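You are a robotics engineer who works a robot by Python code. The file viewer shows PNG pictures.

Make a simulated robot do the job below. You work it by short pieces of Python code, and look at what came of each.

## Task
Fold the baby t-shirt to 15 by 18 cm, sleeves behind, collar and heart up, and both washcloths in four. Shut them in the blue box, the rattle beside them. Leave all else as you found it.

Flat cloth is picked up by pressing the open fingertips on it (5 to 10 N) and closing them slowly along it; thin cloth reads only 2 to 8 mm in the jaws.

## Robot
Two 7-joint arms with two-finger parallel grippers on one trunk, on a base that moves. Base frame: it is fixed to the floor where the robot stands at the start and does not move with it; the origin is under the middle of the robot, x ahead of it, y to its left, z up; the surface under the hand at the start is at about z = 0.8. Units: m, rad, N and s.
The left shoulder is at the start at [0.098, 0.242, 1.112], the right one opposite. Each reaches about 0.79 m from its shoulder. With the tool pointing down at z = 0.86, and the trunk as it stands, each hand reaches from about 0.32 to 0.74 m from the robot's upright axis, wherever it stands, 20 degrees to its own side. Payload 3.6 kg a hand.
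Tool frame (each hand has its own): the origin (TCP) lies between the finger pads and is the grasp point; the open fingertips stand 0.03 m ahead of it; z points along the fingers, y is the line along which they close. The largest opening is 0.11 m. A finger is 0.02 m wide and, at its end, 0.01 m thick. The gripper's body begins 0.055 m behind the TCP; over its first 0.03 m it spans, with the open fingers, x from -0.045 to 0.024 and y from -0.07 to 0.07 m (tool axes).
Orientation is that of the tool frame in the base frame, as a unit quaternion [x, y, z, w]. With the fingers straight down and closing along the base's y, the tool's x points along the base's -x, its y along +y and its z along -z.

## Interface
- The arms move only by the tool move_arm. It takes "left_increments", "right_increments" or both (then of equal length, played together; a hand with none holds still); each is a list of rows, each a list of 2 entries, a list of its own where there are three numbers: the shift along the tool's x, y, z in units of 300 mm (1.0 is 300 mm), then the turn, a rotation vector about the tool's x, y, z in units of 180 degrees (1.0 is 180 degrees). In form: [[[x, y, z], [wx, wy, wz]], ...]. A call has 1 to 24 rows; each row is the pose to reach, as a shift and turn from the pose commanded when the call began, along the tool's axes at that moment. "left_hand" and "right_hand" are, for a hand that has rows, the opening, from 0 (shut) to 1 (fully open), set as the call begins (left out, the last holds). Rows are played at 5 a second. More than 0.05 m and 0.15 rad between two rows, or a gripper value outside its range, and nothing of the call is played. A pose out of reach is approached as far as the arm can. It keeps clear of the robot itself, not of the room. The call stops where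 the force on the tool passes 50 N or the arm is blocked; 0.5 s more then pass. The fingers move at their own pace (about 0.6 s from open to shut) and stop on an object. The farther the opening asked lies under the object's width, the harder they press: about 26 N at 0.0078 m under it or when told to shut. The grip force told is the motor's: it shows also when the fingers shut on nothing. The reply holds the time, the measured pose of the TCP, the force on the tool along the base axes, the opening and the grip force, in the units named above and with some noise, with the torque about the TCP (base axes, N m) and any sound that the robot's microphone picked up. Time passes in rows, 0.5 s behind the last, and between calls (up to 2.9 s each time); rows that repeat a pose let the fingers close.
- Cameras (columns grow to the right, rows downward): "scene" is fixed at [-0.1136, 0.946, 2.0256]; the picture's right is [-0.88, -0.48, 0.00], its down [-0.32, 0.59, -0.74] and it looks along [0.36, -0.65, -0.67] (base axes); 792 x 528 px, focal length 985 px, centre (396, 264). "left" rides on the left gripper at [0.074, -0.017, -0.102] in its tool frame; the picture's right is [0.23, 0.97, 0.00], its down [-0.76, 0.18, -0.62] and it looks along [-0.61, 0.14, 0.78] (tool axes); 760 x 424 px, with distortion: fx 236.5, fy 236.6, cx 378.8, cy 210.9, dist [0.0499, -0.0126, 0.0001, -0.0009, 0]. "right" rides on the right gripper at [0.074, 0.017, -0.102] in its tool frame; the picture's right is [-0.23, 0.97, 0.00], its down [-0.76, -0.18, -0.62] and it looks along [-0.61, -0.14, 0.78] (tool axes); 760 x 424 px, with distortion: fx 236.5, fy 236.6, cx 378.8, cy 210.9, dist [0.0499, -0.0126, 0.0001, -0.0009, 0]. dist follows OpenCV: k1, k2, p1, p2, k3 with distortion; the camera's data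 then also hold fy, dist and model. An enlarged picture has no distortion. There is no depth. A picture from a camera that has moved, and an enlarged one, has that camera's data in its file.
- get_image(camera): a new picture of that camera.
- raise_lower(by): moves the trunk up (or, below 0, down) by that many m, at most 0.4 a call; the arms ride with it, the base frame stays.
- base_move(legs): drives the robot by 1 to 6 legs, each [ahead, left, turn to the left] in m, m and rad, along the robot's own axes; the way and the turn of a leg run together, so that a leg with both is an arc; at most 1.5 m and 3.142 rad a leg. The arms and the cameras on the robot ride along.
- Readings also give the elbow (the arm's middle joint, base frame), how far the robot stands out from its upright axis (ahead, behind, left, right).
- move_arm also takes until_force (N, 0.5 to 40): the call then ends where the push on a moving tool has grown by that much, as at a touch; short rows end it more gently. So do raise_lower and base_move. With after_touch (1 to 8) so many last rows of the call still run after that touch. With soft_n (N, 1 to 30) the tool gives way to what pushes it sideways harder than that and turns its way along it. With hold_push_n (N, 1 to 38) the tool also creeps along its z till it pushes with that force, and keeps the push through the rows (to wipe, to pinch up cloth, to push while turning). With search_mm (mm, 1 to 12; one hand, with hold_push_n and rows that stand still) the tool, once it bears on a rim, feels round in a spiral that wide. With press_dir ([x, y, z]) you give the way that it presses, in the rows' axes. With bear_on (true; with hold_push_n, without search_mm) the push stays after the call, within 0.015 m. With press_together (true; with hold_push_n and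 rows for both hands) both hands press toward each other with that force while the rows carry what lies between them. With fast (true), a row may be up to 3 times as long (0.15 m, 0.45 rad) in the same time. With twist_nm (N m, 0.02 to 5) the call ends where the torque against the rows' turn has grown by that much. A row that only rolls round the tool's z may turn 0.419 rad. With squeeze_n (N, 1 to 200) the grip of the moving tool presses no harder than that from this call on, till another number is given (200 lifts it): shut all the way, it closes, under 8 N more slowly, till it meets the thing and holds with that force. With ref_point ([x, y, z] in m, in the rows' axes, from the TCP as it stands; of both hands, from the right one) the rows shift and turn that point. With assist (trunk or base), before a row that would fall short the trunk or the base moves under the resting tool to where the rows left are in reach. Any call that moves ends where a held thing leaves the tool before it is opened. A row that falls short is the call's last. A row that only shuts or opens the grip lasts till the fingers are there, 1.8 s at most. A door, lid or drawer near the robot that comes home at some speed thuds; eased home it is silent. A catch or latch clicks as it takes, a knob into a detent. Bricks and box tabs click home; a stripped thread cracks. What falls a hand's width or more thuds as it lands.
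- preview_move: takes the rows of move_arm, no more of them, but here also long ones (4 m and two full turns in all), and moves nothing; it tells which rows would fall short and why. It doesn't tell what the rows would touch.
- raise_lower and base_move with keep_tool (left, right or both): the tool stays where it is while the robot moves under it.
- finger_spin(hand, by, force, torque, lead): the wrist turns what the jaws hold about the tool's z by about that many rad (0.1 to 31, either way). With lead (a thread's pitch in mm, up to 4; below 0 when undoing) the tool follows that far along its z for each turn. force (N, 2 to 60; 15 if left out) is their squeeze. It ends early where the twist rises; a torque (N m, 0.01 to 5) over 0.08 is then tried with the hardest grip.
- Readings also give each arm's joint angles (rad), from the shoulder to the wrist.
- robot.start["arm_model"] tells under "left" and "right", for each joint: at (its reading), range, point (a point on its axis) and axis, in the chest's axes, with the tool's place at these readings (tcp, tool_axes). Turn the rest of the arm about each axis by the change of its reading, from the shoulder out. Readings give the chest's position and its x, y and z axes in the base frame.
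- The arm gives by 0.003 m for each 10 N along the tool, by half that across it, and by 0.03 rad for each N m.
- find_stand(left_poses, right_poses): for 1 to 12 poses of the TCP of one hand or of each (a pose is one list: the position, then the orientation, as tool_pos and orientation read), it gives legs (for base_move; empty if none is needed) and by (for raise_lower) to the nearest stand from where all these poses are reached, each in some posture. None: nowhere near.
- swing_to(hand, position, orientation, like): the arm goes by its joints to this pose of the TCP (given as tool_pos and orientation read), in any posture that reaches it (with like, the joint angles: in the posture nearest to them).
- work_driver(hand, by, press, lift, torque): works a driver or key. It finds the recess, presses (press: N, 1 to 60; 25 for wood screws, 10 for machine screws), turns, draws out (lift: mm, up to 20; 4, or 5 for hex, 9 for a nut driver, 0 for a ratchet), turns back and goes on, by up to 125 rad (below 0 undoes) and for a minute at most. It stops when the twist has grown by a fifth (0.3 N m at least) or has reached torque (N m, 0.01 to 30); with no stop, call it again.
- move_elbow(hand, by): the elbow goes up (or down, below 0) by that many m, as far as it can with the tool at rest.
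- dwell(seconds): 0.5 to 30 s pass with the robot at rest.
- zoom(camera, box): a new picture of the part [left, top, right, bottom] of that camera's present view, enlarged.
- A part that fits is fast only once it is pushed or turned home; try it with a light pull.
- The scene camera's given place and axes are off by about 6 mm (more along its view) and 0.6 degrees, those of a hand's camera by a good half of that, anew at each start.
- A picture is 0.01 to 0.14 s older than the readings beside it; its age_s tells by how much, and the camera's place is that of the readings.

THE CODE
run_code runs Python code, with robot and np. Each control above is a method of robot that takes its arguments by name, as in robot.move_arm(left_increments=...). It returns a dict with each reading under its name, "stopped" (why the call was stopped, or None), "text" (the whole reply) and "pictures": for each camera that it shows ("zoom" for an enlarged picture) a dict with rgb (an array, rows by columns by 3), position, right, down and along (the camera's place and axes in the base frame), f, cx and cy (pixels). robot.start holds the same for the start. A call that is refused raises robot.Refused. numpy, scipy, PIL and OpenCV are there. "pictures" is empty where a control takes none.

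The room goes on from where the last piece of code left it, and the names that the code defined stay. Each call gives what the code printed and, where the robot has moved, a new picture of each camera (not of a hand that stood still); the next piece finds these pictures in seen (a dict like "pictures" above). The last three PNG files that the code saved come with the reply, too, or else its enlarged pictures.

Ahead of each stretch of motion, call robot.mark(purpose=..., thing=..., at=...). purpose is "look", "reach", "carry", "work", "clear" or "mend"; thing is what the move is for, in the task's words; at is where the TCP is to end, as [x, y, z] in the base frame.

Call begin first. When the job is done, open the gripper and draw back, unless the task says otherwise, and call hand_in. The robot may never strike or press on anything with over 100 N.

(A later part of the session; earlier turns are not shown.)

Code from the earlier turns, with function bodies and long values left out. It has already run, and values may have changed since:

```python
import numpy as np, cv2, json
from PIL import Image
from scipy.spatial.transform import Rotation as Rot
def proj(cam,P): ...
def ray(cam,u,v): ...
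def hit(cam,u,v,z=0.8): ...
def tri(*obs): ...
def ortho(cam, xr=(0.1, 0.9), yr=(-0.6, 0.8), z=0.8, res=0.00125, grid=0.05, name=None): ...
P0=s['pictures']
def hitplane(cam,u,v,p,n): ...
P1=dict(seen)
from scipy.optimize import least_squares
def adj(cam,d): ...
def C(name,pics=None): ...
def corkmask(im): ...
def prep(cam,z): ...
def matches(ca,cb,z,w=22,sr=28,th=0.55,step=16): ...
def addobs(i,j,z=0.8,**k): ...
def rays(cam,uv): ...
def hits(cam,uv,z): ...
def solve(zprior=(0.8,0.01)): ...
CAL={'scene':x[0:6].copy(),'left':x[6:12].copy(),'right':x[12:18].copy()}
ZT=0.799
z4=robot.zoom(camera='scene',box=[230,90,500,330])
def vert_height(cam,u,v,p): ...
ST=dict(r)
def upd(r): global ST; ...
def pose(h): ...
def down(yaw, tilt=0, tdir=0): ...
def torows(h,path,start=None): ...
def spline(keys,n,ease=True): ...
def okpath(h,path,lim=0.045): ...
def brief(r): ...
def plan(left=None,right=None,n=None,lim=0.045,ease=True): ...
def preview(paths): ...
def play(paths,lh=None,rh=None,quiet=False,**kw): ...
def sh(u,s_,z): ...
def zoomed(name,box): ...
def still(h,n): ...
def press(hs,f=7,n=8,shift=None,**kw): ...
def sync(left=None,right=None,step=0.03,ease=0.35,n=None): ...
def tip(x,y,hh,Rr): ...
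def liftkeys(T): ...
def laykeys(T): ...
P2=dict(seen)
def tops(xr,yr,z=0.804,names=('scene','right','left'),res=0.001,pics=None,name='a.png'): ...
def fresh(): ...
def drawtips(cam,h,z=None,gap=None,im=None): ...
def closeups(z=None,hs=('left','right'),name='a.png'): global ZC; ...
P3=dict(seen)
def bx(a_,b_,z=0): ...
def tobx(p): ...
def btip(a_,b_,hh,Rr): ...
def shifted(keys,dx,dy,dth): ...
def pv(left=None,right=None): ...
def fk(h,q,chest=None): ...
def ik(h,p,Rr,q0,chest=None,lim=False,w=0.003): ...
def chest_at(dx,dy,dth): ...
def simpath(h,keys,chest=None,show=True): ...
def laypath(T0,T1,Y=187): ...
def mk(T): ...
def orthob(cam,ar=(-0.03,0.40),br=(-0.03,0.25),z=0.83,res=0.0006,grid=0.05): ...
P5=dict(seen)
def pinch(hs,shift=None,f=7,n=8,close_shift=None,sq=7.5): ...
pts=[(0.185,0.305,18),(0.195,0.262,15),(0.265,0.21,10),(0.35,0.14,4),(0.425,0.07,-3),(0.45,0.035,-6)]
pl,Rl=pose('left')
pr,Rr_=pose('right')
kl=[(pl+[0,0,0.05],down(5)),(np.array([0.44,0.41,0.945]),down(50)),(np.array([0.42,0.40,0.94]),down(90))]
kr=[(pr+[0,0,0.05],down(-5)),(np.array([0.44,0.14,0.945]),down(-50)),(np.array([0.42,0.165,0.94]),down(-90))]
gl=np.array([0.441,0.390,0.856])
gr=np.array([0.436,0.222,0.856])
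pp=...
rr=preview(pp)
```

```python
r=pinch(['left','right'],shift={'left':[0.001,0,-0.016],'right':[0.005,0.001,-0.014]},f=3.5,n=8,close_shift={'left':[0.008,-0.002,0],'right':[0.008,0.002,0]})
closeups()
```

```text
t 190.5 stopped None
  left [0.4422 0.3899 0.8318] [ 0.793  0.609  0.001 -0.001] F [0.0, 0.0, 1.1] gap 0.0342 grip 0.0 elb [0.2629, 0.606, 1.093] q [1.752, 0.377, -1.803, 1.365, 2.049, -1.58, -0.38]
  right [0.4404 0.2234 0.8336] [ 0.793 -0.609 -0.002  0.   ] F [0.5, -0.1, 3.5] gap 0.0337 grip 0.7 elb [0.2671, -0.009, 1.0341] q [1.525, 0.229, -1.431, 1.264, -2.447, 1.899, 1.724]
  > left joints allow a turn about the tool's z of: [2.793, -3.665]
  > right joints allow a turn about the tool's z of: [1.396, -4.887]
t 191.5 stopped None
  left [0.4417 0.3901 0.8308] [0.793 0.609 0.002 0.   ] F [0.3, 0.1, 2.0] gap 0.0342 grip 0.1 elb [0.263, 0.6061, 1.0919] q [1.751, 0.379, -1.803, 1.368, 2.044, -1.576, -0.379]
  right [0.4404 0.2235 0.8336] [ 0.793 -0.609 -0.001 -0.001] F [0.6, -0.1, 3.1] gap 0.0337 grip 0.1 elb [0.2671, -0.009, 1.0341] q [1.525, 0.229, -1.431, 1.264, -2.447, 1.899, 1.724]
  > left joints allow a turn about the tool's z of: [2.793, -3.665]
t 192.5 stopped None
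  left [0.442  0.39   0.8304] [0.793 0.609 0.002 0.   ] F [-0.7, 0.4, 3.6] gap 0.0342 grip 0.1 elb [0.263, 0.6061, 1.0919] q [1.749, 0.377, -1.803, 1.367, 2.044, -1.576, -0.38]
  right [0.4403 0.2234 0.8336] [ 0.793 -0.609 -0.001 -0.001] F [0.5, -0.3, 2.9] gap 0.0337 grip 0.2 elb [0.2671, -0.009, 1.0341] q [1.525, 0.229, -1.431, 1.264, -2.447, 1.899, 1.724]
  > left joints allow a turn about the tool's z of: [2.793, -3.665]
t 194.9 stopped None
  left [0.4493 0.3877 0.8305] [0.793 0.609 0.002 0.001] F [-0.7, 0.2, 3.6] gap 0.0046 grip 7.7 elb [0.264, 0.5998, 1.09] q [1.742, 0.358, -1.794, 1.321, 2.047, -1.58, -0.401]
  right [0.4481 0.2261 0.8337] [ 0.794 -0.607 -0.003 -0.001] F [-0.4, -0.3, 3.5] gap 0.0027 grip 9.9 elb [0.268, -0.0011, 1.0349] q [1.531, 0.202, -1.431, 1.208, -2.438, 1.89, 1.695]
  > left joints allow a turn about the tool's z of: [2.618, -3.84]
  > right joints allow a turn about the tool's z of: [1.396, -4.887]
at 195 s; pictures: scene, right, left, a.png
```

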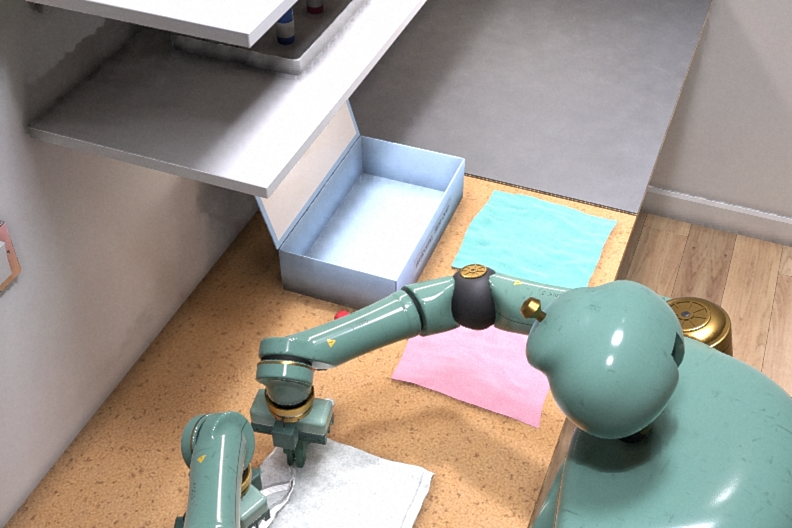

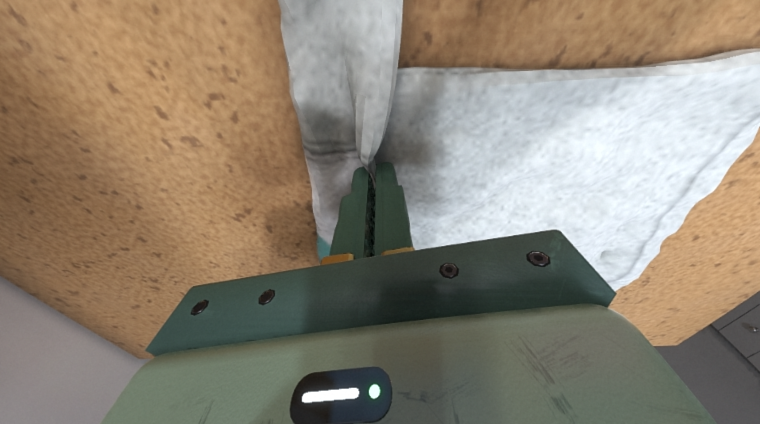

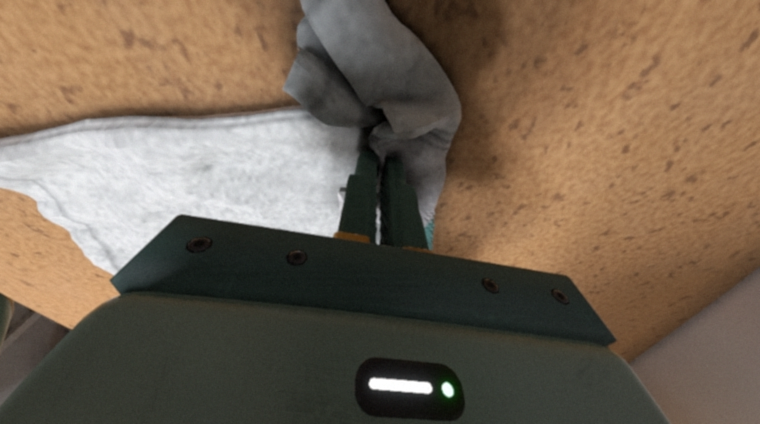

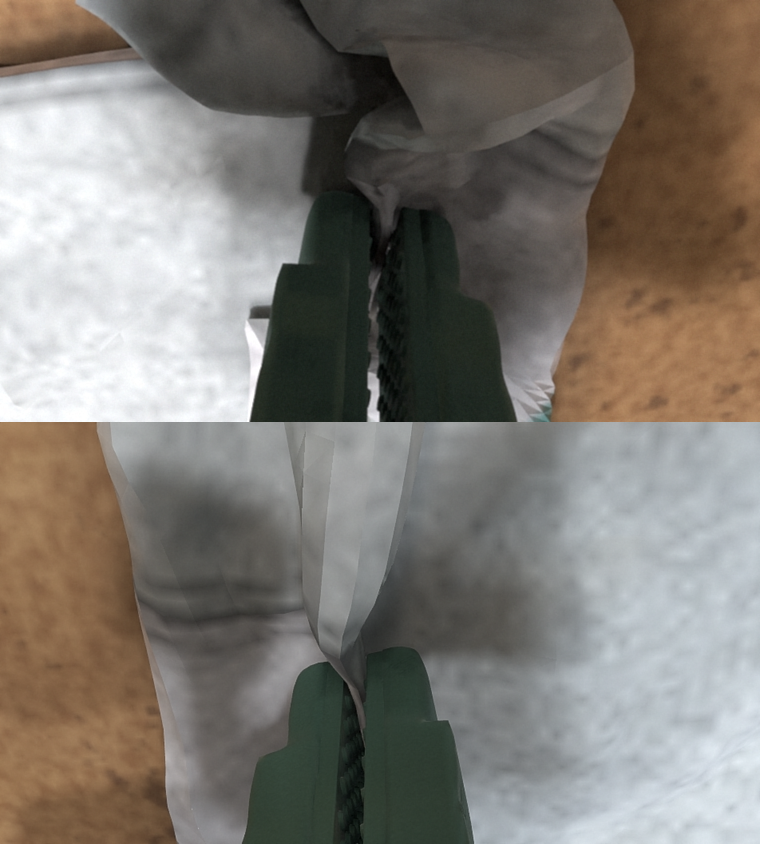

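```python
robot.mark(purpose='mend',thing='baby t-shirt',at=[0.56,0.21,0.845])
pts=[(0.457,0.032,80,0),(0.49,0.056,88,-5),(0.53,0.046,98,-13),(0.552,0.02,104,-20)]
kl=[tip(x_+0.002,0.389+0.0*i,h_,down(Y,T,0)) for i,(x_,h_,Y,T) in enumerate(pts)]
kr=[tip(x_+0.004,0.222-0.003*i,h_,down(-Y,T,0)) for i,(x_,h_,Y,T) in enumerate(pts)]
r=play(sync(kl[:1],kr[:1],step=0.015),lh=0,rh=0,squeeze_n=18)
r=upd(robot.base_move(legs=[[0.10,0.02,0.0]],keep_tool='both'));brief(r);print(r['robot x, y, heading'])
pp=sync(kl[1:],kr[1:],step=0.022);rr=preview(pp)
if 'every row' in rr['text']:
    r=play(pp)
    F=fresh();tops((0.18,0.66),(0.03,0.53),z=0.808,pics=F)
```

```text
t 196.1 stopped None
  left [0.4596 0.3888 0.861 ] [ 0.765  0.644 -0.001  0.001] F [-0.1, -0.1, 0.1] gap 0.0036 grip 16.9 elb [0.2661, 0.598, 1.107] q [1.798, 0.351, -1.784, 1.29, 2.128, -1.635, -0.328]
  right [0.4612 0.2215 0.8609] [ 0.764 -0.645 -0.002  0.001] F [0.2, 0.1, -0.2] gap 0.0027 grip 16.0 elb [0.2719, 0.002, 1.052] q [1.587, 0.194, -1.419, 1.164, -2.428, 1.941, 1.73]
  > left joints allow a turn about the tool's z of: [2.793, -3.665]
  > right joints allow a turn about the tool's z of: [1.396, -4.887]
t 198.9 stopped None
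  left [0.4603 0.3902 0.8609] [ 0.765  0.644 -0.001 -0.002] F [0.0, 0.1, 0.3] gap 0.0036 grip 16.5 elb [0.3558, 0.6501, 1.1221] q [1.855, 0.456, -1.841, 1.763, 2.051, -1.578, 0.016]
  right [0.4627 0.2225 0.8606] [ 0.765 -0.644 -0.001  0.001] F [0.0, -0.3, -0.1] gap 0.0027 grip 16.3 elb [0.3549, -0.045, 1.0361] q [1.522, 0.419, -1.421, 1.726, -2.48, 2.023, 2.012]
[-0.0286, 0.2949, 0.01]
8 every row is in reach
t 201.0 stopped None
  left [0.5641 0.3885 0.8484] [ 0.606  0.776 -0.108 -0.137] F [0.0, -0.8, 0.1] gap 0.0036 grip 16.7 elb [0.375, 0.518, 1.0841] q [1.728, 0.024, -1.855, 0.616, 2.632, -2.025, -0.091]
  right [0.5661 0.2133 0.8489] [-0.606  0.776  0.107 -0.135] F [0.3, 0.8, 0.0] gap 0.0027 grip 15.9 elb [0.3761, 0.079, 1.062] q [1.627, 0.017, -1.51, 0.593, -2.286, 2.185, 1.641]
  > left joints allow a turn about the tool's z of: [3.142, -3.142]
  > right joints allow a turn about the tool's z of: [1.396, -4.712]
at 201 s; pictures: scene, right, left, a.png
```

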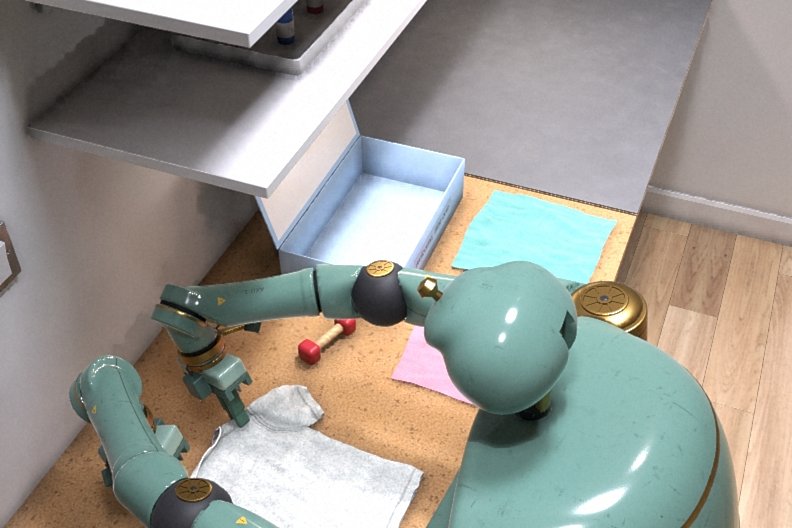

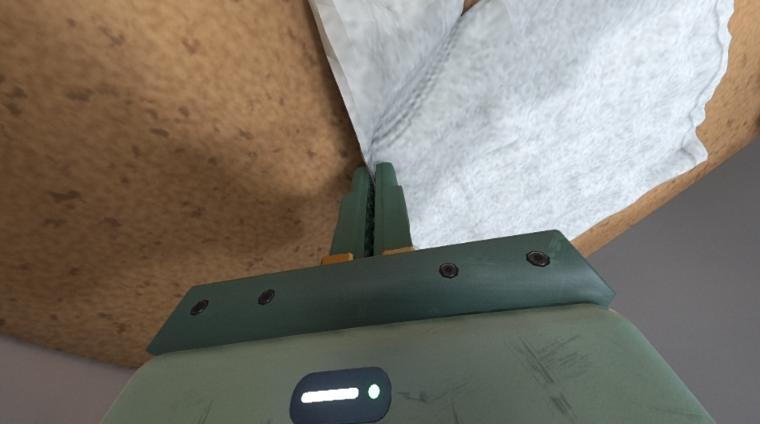

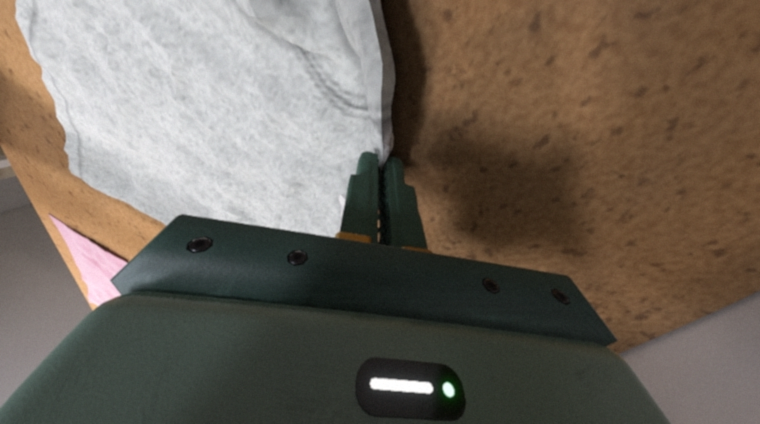

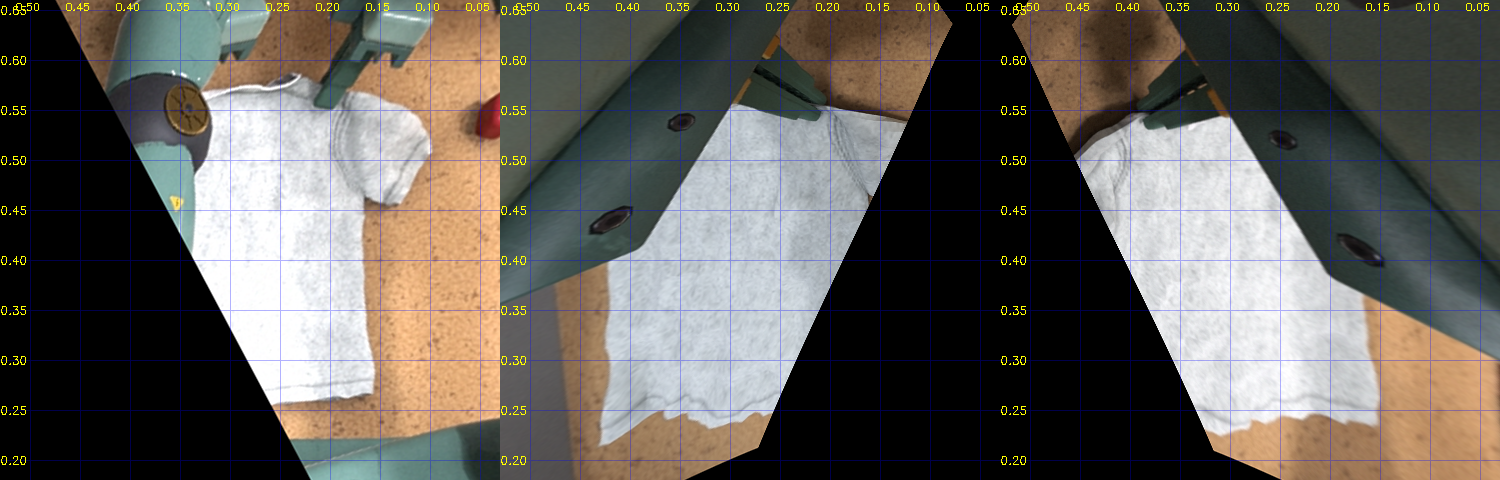

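```python
robot.mark(purpose='clear',thing='baby t-shirt',at=[0.53,0.43,0.98])
pl,Rl=pose('left');pr,Rr_=pose('right')
r=play({'left':[(pl,Rl)]*2,'right':[(pr,Rr_)]*2},lh=0.024,rh=0.024,quiet=True)
kl=[(pl+[0.016,0.002,0.04],down(102,-15,0)),(np.array([0.56,0.415,0.96]),down(55,-4,0)),(np.array([0.53,0.43,0.98]),down(5))]
kr=[(pr+[0.016,-0.002,0.04],down(-102,-15,0)),(np.array([0.52,0.17,0.96]),down(-55,-4,0)),(np.array([0.42,0.15,0.98]),down(-5))]
pp=sync(kl,kr,step=0.04);rr=preview(pp)
if 'every row' in rr['text']:
    r=play(pp,lh=0.034,rh=0.034)
    F=fresh();tops((0.2,0.66),(0.05,0.55),z=0.806,pics=F)
    zl=zoomed('left',[250,0,590,190]);za=zoomed('scene',[160,368,400,528]);Image.fromarray(np.vstack([zl['rgb'],za['rgb'][:,:760]])).save('b.png')
```

```text
18 every row is in reach
t 206.4 stopped None
  left [0.5302 0.4294 0.9799] [ 0.999  0.045  0.002 -0.002] F [-0.1, 0.4, 0.4] gap 0.0336 grip 0.1 elb [0.3548, 0.6531, 1.1142] q [1.777, 0.464, -1.363, 1.489, 2.321, -2.215, -1.255]
  right [0.4191 0.1498 0.9798] [ 0.999 -0.042  0.002 -0.001] F [0.2, 0.0, 0.0] gap 0.0336 grip 0.1 elb [0.3251, -0.123, 1.139] q [1.883, 0.696, -1.487, 2.021, -2.135, 2.049, 0.737]
  > left joints allow a turn about the tool's z of: [2.094, -5.061]
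  > right joints allow a turn about the tool's z of: [2.793, -3.84]
at 206 s; pictures: scene, right, left, a.png, b.png
```

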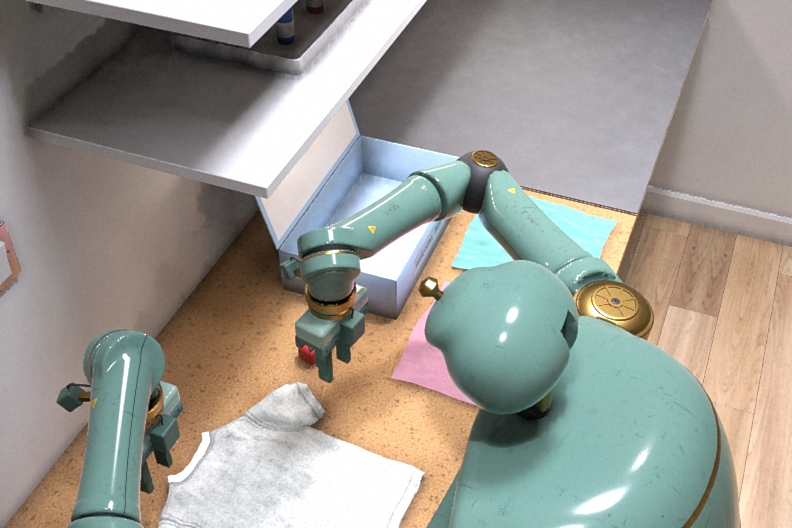

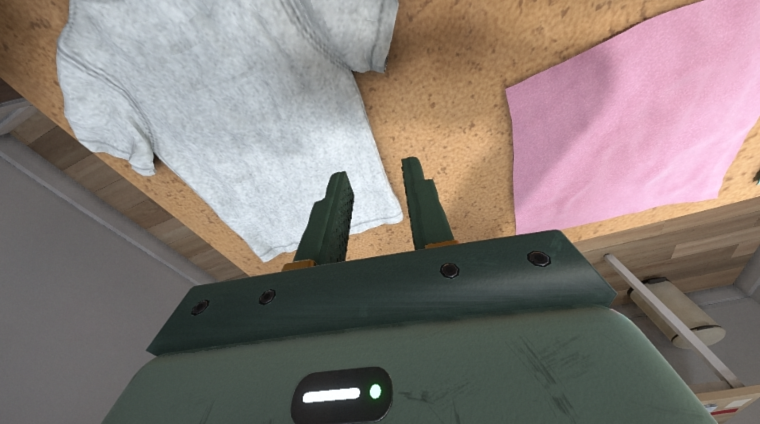

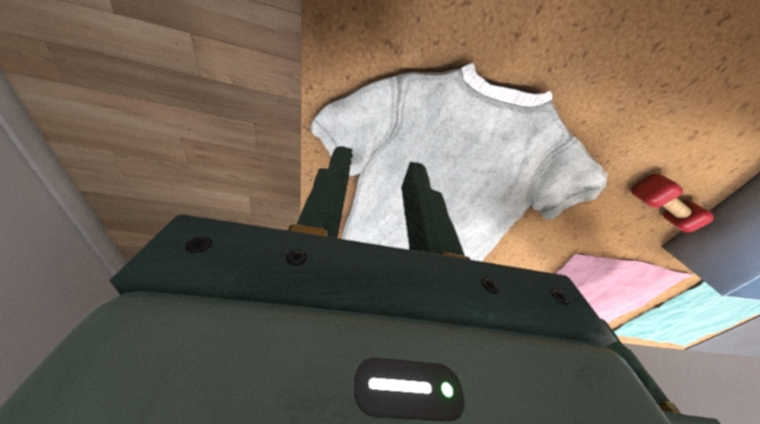

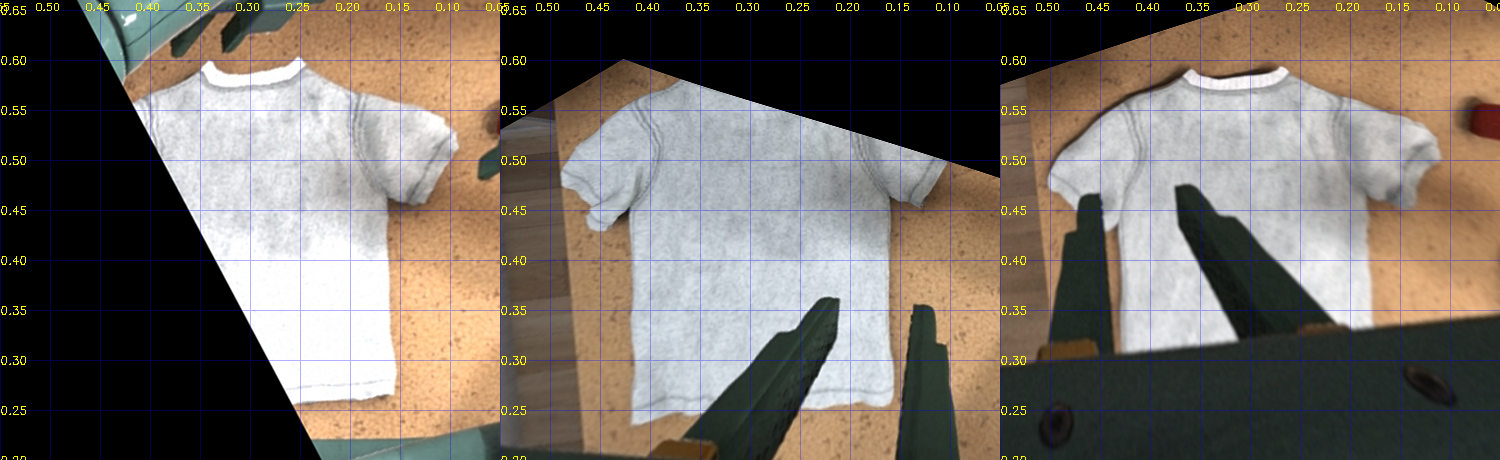

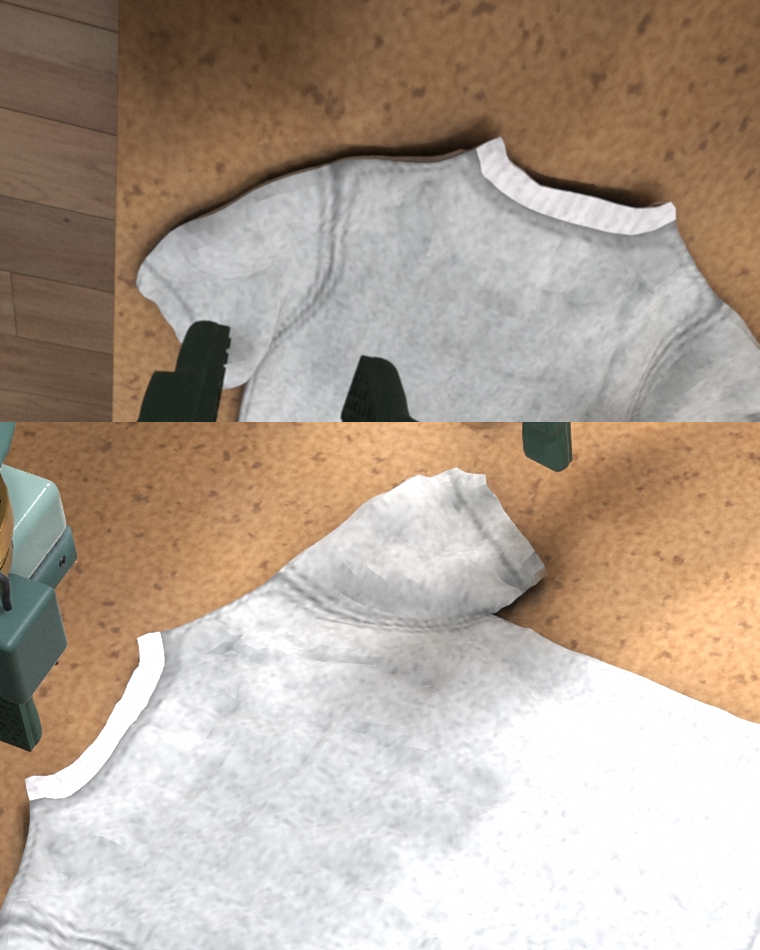

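```python
P6=dict(F)
views=[('scene',P1['scene']),('left',P0['left']),('right',P0['right']),('left',P1['left']),('right',P1['right']),('left',P2['left']),('right',P2['right']),('right',P3['right']),('right',P5['right']),('left',P6['left']),('right',P6['right']),('scene',P6['scene'])]
OBS=[]
for i,j in [(0,1),(0,2),(0,3),(0,4),(1,2),(1,3),(2,4),(3,4),(0,5),(0,6),(1,5),(0,7),(2,7),(0,8),(1,8),(11,9),(11,10),(1,9),(9,10),(5,9),(4,10),(5,6)]: addobs(i,j,z=ZT,w=16,step=14)
WOFF={'scene':np.zeros(3),'left':np.zeros(3),'right':np.zeros(3)}
def solve2():
    nv=len(views)
    # finger constraint: pixel of the closed jaws' slit must lie on the tool's y=0 plane
    nomi={'left':(np.array([0.074,-0.017,-0.102])),'right':np.array([0.074,0.017,-0.102])}
    tools={h:(np.array(robot.start[h+'_tool_pos']),Rot.from_quat(robot.start[h+'_orientation'])) for h in('left','right')}
    slit={'left':[(380,166),(379,238)],'right':[(371.5,172),(371.5,248)]}
    def f(x):
        cal={'scene':x[0:6],'left':x[6:12],'right':x[12:18]};z=x[18];wo={'scene':np.zeros(3),'left':x[19:22],'right':x[22:25]};pv=x[25:].reshape(nv,6)
        cams=[]
        for k,(n,v) in enumerate(views):
            c=adj(v,cal[n]+(pv[k] if n!='scene' else 0));c['position']=c['position']+wo[n];cams.append(c)
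        res=[]
        for i,j,ua,ub in OBS:
            e=((hits(cams[i],ua,z)-hits(cams[j],ub,z))[:,:2]/0.001).ravel()
            e=np.sign(e)*np.sqrt(np.log1p(e*e));res.append(e*min(1,np.sqrt(20/len(ua))))
        for h in('left','right'):
            c=adj(P0[h],cal[h]);p,Rh=tools[h]
            for uv in slit[h]:
                o=Rh.inv().apply(c['position']-p);d=Rh.inv().apply(ray(c,*uv));t=(0.01-o[0])/d[0]
                res.append([(o[1]+t*d[1])/0.0007])
        res+= [x[0:3]/0.007,x[3:6]/0.01,x[6:9]/0.004,x[9:12]/0.006,x[12:15]/0.004,x[15:18]/0.006,[(z-0.799)/0.003],x[19:25]/0.004,(pv[:,:3]/0.0015).ravel(),(pv[:,3:]/0.003).ravel()]
        return np.concatenate(res)
    x0=np.concatenate([CAL['scene'],CAL['left'],CAL['right'],[0.799],np.zeros(6),np.zeros(6*nv)])
    o=least_squares(f,x0,x_scale=0.003,max_nfev=40);x=o.x
    print(x[:18].reshape(3,6),x[18],x[19:25],'\n',x[25:].reshape(nv,6),o.cost);return x
x2=solve2()
```

```text
0 1 265 [-0.0012  0.0008  0.    ] [0.0012 0.001  0.    ]
0 2 228 [-0.0005 -0.0002  0.    ] [0.0004 0.0013 0.    ]
0 3 111 [-0.0019  0.0017  0.    ] [0.0028 0.0023 0.    ]
0 4 138 [-0.0003  0.0002  0.    ] [0.0003 0.0002 0.    ]
1 2 167 [ 0.0006 -0.0009  0.    ] [0.0007 0.0024 0.    ]
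1 3 70 [-0.0006  0.0002  0.    ] [0.0041 0.0042 0.    ]
2 4 32 [-0.0001 -0.0002  0.    ] [0.0001 0.0002 0.    ]
3 4 25 [ 0.0009 -0.0009  0.    ] [0.0005 0.0049 0.    ]
0 5 249 [-0.0171  0.0084  0.    ] [0.0026 0.0029 0.    ]
0 6 346 [-0.0034 -0.0006  0.    ] [0.0013 0.0012 0.    ]
1 5 213 [-0.0154  0.0083  0.    ] [0.0018 0.0017 0.    ]
0 7 292 [ 0.0004 -0.0013  0.    ] [0.0016 0.0016 0.    ]
2 7 53 [ 0.0014 -0.0017  0.    ] [0.0019 0.0025 0.    ]
0 8 375 [-0.0041 -0.0033  0.    ] [0.0008 0.001  0.    ]
1 8 280 [-0.0024 -0.0037  0.    ] [0.0004 0.0006 0.    ]
11 9 141 [-0.0017  0.0229  0.    ] [0.002 0.002 0.   ]
11 10 87 [-0.0006 -0.0011  0.    ] [0.0005 0.0002 0.    ]
1 9 80 [-0.001   0.0205  0.    ] [0.0011 0.0029 0.    ]
9 10 40 [-0.0022 -0.0249  0.    ] [0.0006 0.0012 0.    ]
5 9 60 [0.0141 0.01   0.    ] [0.0069 0.0022 0.    ]
4 10 67 [-0.0008 -0.0013  0.    ] [0.0014 0.0031 0.    ]
5 6 161 [ 0.0113 -0.0117  0.    ] [0.0024 0.0024 0.    ]
[[-0.0041  0.0035  0.0012 -0.0084  0.0059  0.0094]
 [ 0.0014  0.0037  0.0001 -0.0102  0.0019 -0.0004]
 [ 0.0017 -0.0017 -0.0006  0.0033  0.0058 -0.0015]] 0.7991778511650002 [ 0.0004 -0.0042  0.0007 -0.0014  0.0031  0.0001] 
 [[ 0.      0.     -0.      0.     -0.     -0.    ]
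 [-0.001   0.      0.0005 -0.0002 -0.0035 -0.0031]
 [-0.0004  0.      0.0002 -0.0036 -0.0007 -0.0002]
 [-0.0001  0.0008 -0.0002 -0.     -0.0039 -0.004 ]
 [-0.0002  0.0006  0.     -0.0038 -0.0005 -0.001 ]
 [-0.0006 -0.0011 -0.0002 -0.0025  0.0015  0.0031]
 [ 0.0002  0.0003 -0.0002  0.0008  0.0018  0.0021]
 [-0.0014 -0.0005 -0.0002  0.0008  0.0027  0.0017]
 [-0.0004  0.     -0.0002  0.0036 -0.0019 -0.0017]
 [ 0.0004  0.0007 -0.0001  0.0001  0.0059  0.0041]
 [-0.0003 -0.0008  0.0002  0.0032 -0.0016 -0.0017]
 [ 0.      0.      0.      0.      0.      0.    ]] 87.25452165563331
at 206 s; pictures: none, as the robot has not moved
```

```python
def wadj(c,w):
    c=dict(c);Q=Rot.from_rotvec(w[3:]);piv=c['position']+0.1*c['along']
    c['position']=piv+Q.apply(c['position']-piv)+w[:3]
    for k in('right','down','along'): c[k]=Q.apply(c[k])
    return c
def solve3():
    nv=len(views)
    tools={h:(np.array(robot.start[h+'_tool_pos']),Rot.from_quat(robot.start[h+'_orientation'])) for h in('left','right')}
    slit={'left':[(380,166),(379,238)],'right':[(371.5,172),(371.5,248)]}
    def f(x):
        cal={'scene':x[0:6],'left':x[6:12],'right':x[12:18]};z=x[18];wo={'scene':np.zeros(6),'left':x[19:25],'right':x[25:31]};pv=x[31:].reshape(nv,6)
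        cams=[wadj(adj(v,cal[n]+(pv[k] if n!='scene' else 0)),wo[n]) for k,(n,v) in enumerate(views)]
        res=[]
        for i,j,ua,ub in OBS:
            e=((hits(cams[i],ua,z)-hits(cams[j],ub,z))[:,:2]/0.001).ravel()
            e=np.sign(e)*np.sqrt(np.log1p(e*e));res.append(e*min(1,np.sqrt(20/len(ua))))
        for h in('left','right'):
            c=adj(P0[h],cal[h]);p,Rh=tools[h]
            for uv in slit[h]:
                o=Rh.inv().apply(c['position']-p);d=Rh.inv().apply(ray(c,*uv));t=(0.01-o[0])/d[0]
                res.append([(o[1]+t*d[1])/0.0007])
        w=x[19:31].reshape(2,6)
        res+= [x[0:3]/0.007,x[3:6]/0.01,x[6:9]/0.004,x[9:12]/0.006,x[12:15]/0.004,x[15:18]/0.006,[(z-0.799)/0.003],(w[:,:3]/0.004).ravel(),(w[:,3:]/0.008).ravel(),(pv[:,:3]/0.0012).ravel(),(pv[:,3:]/0.002).ravel()]
        return np.concatenate(res)
    x0=np.concatenate([x2[:19],x2[19:22],np.zeros(3),x2[22:25],np.zeros(3),np.zeros(6*nv)])
    o=least_squares(f,x0,x_scale=0.003,max_nfev=40);x=o.x
    print(x[:18].reshape(3,6),x[18],x[19:31].reshape(2,6),'\n',x[31:].reshape(nv,6),o.cost);return x
x3=solve3()
CAL={'scene':x3[0:6].copy(),'left':x3[6:12].copy(),'right':x3[12:18].copy()};ZT=x3[18]
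WOFF={'scene':np.zeros(6),'left':x3[19:25].copy(),'right':x3[25:31].copy()}
def cal(name,pic): return wadj(adj(pic,CAL[name]),WOFF[name])
def C(name,pics=None): return cal(name,(pics or seen)[name])
def zoomed(name,box): return cal(name,robot.zoom(camera=name,box=box)['pictures']['zoom'])
def true_pose(h):
    p,Rh=pose(h);w=WOFF[h];Q=Rot.from_rotvec(w[3:])
    piv=p+Rh.apply([0.013,0,-0.024]);return piv+Q.apply(p-piv)+w[:3],Q*Rh
def drawtips(cam,h,z=None,gap=None,im=None):
    im=np.ascontiguousarray(cam['rgb'].copy()) if im is None else im
    p,Rr=true_pose(h);g=(gap or ST[h+'_finger_gap'])/2
    for sg in(-1,1):
        q=p+Rr.apply(np.array([[-0.009,sg*g,0.03],[0.009,sg*g,0.03],[0.009,sg*(g+0.009),0.03],[-0.009,sg*(g+0.009),0.03]]))
        cv2.polylines(im,[proj(cam,q).round().astype(np.int32)],True,(0,255,0),1)
        if z is not None:
            q[:,2]=z;cv2.polylines(im,[proj(cam,q).round().astype(np.int32)],True,(255,0,0),1)
    return im
tops((0.2,0.66),(0.05,0.55),z=0.805,pics=P6)
Zs=cal('scene',z4['pictures']['zoom'])
for t_ in [(465,419),(207,351),(615,151),(386,100)]: p=hit(Zs,*t_,0.893);print(p,tobx(p))
for nme,b_,t_ in [('FL',(466,505),(465,419)),('BL',(217,436),(207,351))]:
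    p=hit(Zs,*b_,ZT);print(nme,p,vert_height(Zs,*t_,p))
```

```text
[[-0.002   0.0052  0.0002 -0.0067  0.004   0.0089]
 [ 0.0013  0.0043 -0.0001 -0.0086  0.0014  0.0028]
 [ 0.002  -0.0008 -0.0014  0.0039  0.0032 -0.0019]] 0.7996844794560958 [[ 0.0007 -0.0042  0.0003 -0.0075 -0.0038  0.0039]
 [-0.0008  0.0029 -0.0002 -0.001  -0.0068  0.0025]] 
 [[ 0.      0.      0.      0.      0.     -0.    ]
 [-0.0008  0.0003  0.     -0.0008 -0.0003 -0.0007]
 [-0.0002  0.0003  0.      0.0002 -0.0005  0.    ]
 [-0.0004  0.0006  0.0002 -0.0001 -0.0004 -0.0008]
 [-0.0003  0.0001  0.0004 -0.      0.0002 -0.0002]
 [-0.0007 -0.0009 -0.0003  0.0015 -0.0012  0.0022]
 [-0.0001  0.0001  0.0003 -0.0007 -0.0004  0.0005]
 [-0.001  -0.0006 -0.0005  0.0005  0.0001 -0.0003]
 [-0.      0.0001 -0.0001 -0.      0.      0.0001]
 [ 0.0001  0.0004  0.     -0.0015  0.0015 -0.0003]
 [-0.0004 -0.0002 -0.0003  0.0006 -0.0001 -0.0006]
 [ 0.      0.      0.      0.      0.      0.    ]] 71.83505068337365
[ 0.4559 -0.1086  0.893 ] [-0.0018  0.0009  0.893 ]
[ 0.6725 -0.0827  0.893 ] [-0.0007  0.2189  0.893 ]
[ 0.5012 -0.4732  0.893 ] [0.3656 0.0006 0.893 ]
[ 0.7175 -0.4472  0.893 ] [0.3666 0.2185 0.893 ]
FL [ 0.4556 -0.109   0.7997] [ 0.456  -0.1088  0.8928]
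BL [ 0.6726 -0.0836  0.7997] [ 0.6729 -0.0833  0.8923]
at 206 s; pictures: a.png
```

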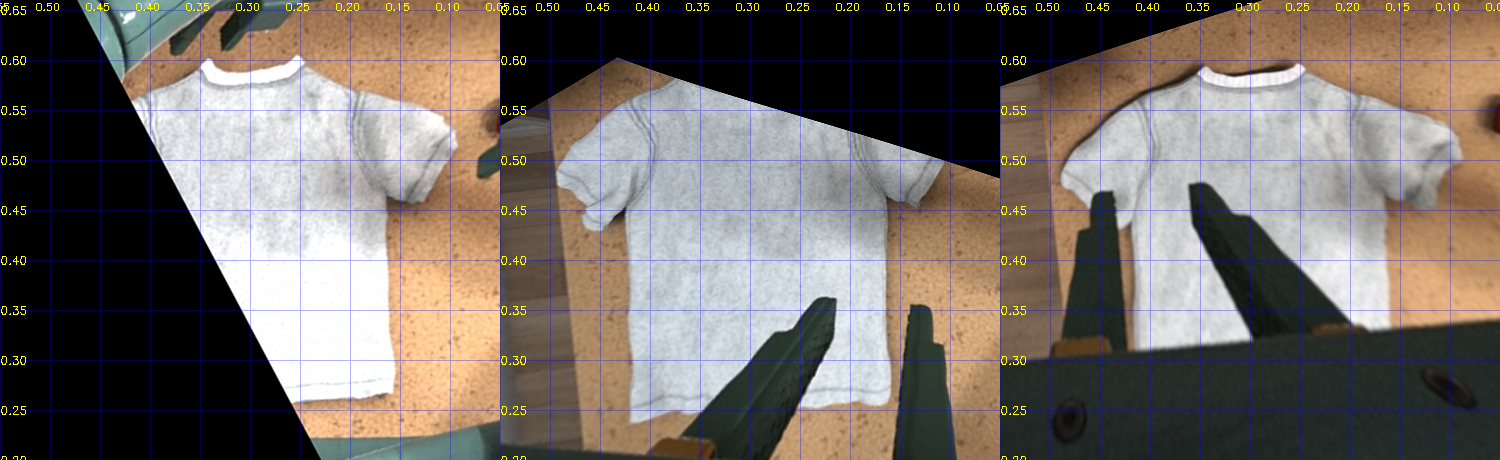

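```python
def T_(h,x_,y_,hh,Rr):
    p,_=tip(x_,y_,hh,Rr);return (p-WOFF[h][:3]*[1,1,0],Rr)
def lean(yaw,t1,d1,t2=0,d2=0):
    t=np.radians(d2);return Rot.from_rotvec(np.array([np.sin(t),-np.cos(t),0])*np.radians(t2))*down(yaw,t1,d1)
def sidekeys(L0):
    kl=[T_('left',0.485,0.472,0.05,down(0)),T_('left',0.485,0.472,0.0,down(0)),T_('left',0.5,0.38,0.10,down(0,5,90)),T_('left',0.5,0.261,0.025,down(0,15,90)),T_('left',0.52,0.22,0.12,down(0)),T_('left',0.515,0.115,0.0,down(0)),T_('left',0.51,0.22,0.1,down(0)),T_('left',0.51,0.33,0.03,down(0,15,-90))]
    kr=[T_('right',0.26,0.39,0.05,down(0,L0,180)),T_('right',0.26,0.40,0.0,down(0,L0,180)),T_('right',0.26,0.365,0.035,lean(0,L0,180,15,90)),T_('right',0.26,0.33,0.016,lean(0,L0,180,30,90)),T_('right',0.27,0.25,0.1,down(0,L0,180)),T_('right',0.277,0.176,0.0,down(0,L0,180)),T_('right',0.277,0.21,0.035,lean(0,L0,180,15,-90)),T_('right',0.277,0.245,0.016,lean(0,L0,180,30,-90))]
    return kl,kr
for d,L0 in [((0,0,0),0),((0,0,0),10),((-0.04,-0.08,0),0),((-0.04,-0.08,0),8)]:
    kl,kr=sidekeys(L0)
    print(d,L0,'F:',pv(shifted(kl[:4],*d),shifted(kr[:4],*d)));print('   all:',pv(shifted(kl,*d),shifted(kr,*d)))
```

```text
(0, 0, 0) 0 F: every row is in reach
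   all: left hand would fall short: row 18, 19, 20 (row 18: joint 2 at its end (1 is at the shoulder); short by 0.049 m and 0.0 rad; another posture of the arm reaches the last pose; with assist the robot looks for a place from which the 
(0, 0, 0) 10 F: every row is in reach
   all: left hand would fall short: row 18, 19, 20 (row 18: joint 2 at its end (1 is at the shoulder); short by 0.043 m and 0.0 rad; another posture of the arm reaches the last pose; with assist the robot looks for a place from which the 
(-0.04, -0.08, 0) 0 F: every row is in reach
   all: every row is in reach
(-0.04, -0.08, 0) 8 F: every row is in reach
   all: every row is in reach
at 206 s; pictures: scene
```

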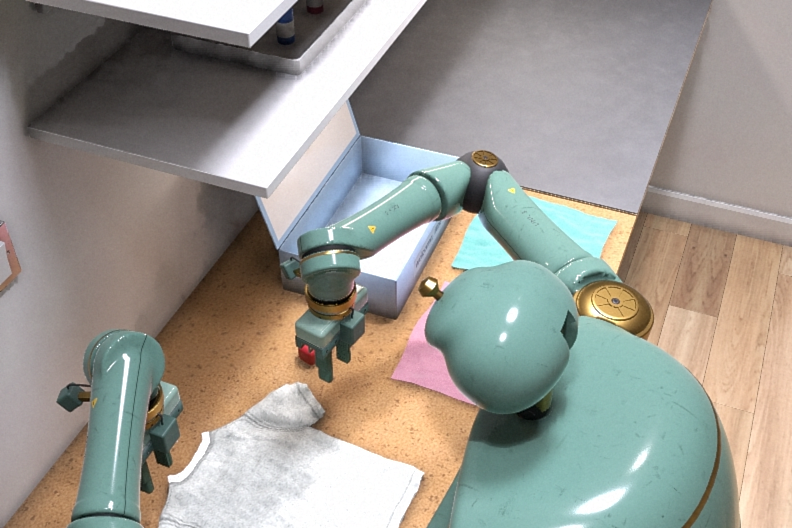

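```python
robot.mark(purpose='reach',thing='baby t-shirt',at=[0.484,0.476,0.845])
kl=[T_('left',0.505,0.455,0.10,down(2)),T_('left',0.486,0.472,0.05,down(0)),T_('left',0.485,0.472,0.018,down(0))]
kr=[T_('right',0.31,0.31,0.12,down(-2)),T_('right',0.264,0.395,0.05,down(0)),T_('right',0.262,0.402,0.015,down(0))]
pp=sync(kl,kr,step=0.04);rr=preview(pp)
if 'every row' in rr['text']:
    r=play(pp);closeups(0.802)
```

```text
12 every row is in reach
t 209.2 stopped None
  left [0.4838 0.4761 0.8483] [ 1.     0.    -0.001  0.002] F [0.1, 0.0, 0.7] gap 0.0336 grip 0.0 elb [0.3107, 0.709, 1.0238] q [1.424, 0.665, -1.306, 1.751, 1.972, -2.023, -1.438]
  right [0.2631 0.3992 0.8439] [ 1.    -0.001  0.     0.002] F [0.0, -0.3, 0.0] gap 0.0336 grip 0.0 elb [0.363, 0.1279, 1.0398] q [1.566, -0.143, -1.667, 1.864, -2.424, 1.922, 1.403]
  > left joints allow a turn about the tool's z of: [1.92, -4.887]
  > right joints allow a turn about the tool's z of: [1.92, -3.316]
at 209 s; pictures: scene, right, left, a.png
```

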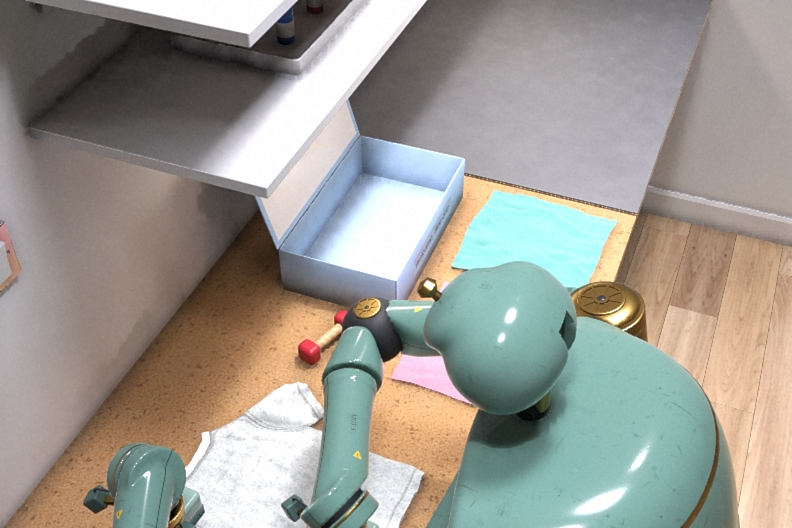

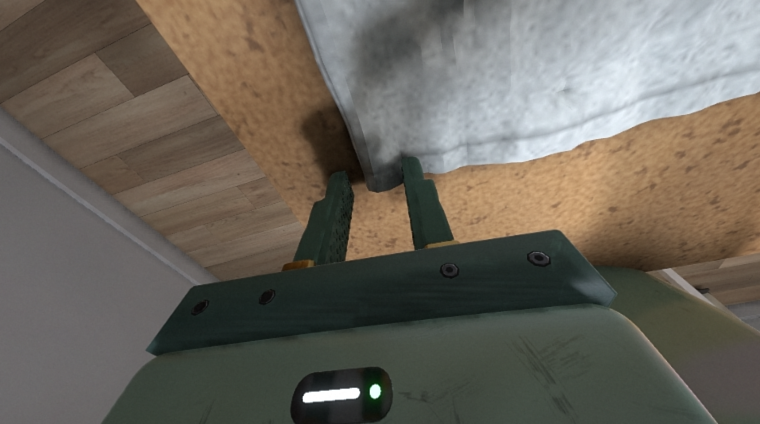

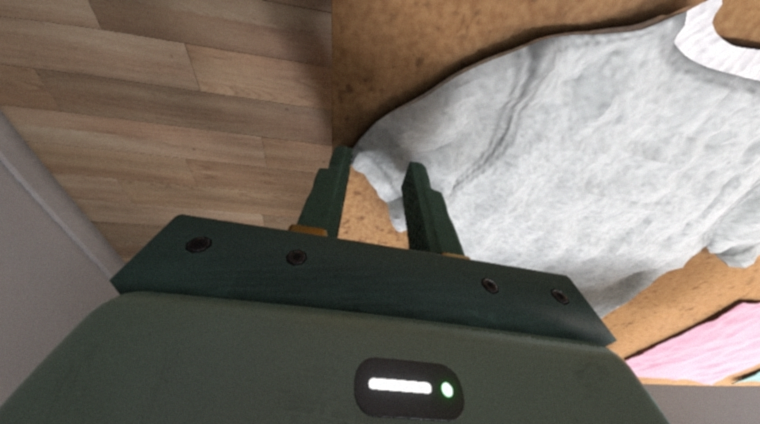

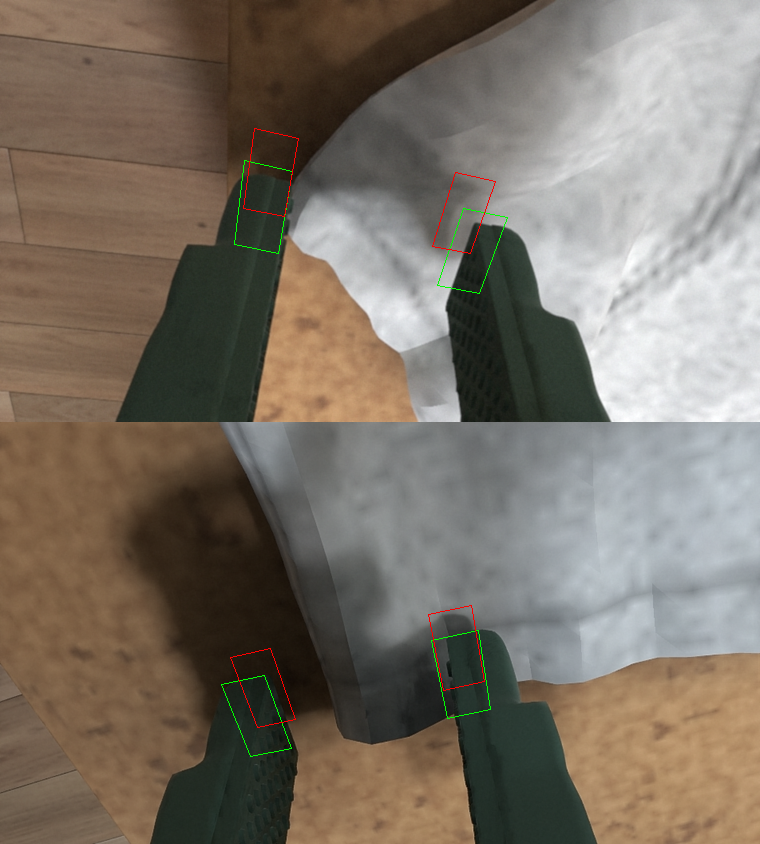

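```python
r=pinch(['left','right'],shift={'left':[-0.002,-0.002,-0.013],'right':[0.009,-0.006,-0.007]},f=7,n=7)
F=fresh();tops((0.2,0.66),(0.05,0.55),z=0.805,pics=F);closeups(name='b.png')
```

```text
t 210.7 stopped None
  left [0.4815 0.4737 0.8287] [ 1.     0.    -0.001  0.001] F [-1.3, 0.6, 7.1] gap 0.0335 grip 0.0 elb [0.308, 0.7061, 1.012] q [1.379, 0.654, -1.307, 1.737, 1.911, -1.99, -1.461]
  right [0.2723 0.393  0.8315] [ 1.    -0.001  0.     0.003] F [0.1, 0.0, 7.0] gap 0.0335 grip 0.0 elb [0.3639, 0.12, 1.0338] q [1.55, -0.115, -1.689, 1.852, -2.431, 1.894, 1.384]
  > left joints allow a turn about the tool's z of: [1.571, -4.887]
  > right joints allow a turn about the tool's z of: [1.92, -4.712]
t 214.3 stopped None
  left [0.4816 0.4737 0.8285] [ 1.    -0.002  0.002  0.004] F [-1.3, 1.2, 10.0] gap 0.0038 grip 8.7 elb [0.3079, 0.707, 1.0108] q [1.375, 0.658, -1.302, 1.742, 1.904, -1.984, -1.47]
  right [0.272  0.3924 0.8315] [ 1.    -0.002  0.002  0.   ] F [0.1, -1.1, 6.2] gap 0.0036 grip 8.7 elb [0.3641, 0.1179, 1.0339] q [1.548, -0.11, -1.689, 1.861, -2.436, 1.89, 1.391]
  > left joints allow a turn about the tool's z of: [1.571, -4.887]
  > right joints allow a turn about the tool's z of: [1.92, -4.712]
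at 214 s; pictures: scene, right, left, a.png, b.png
```

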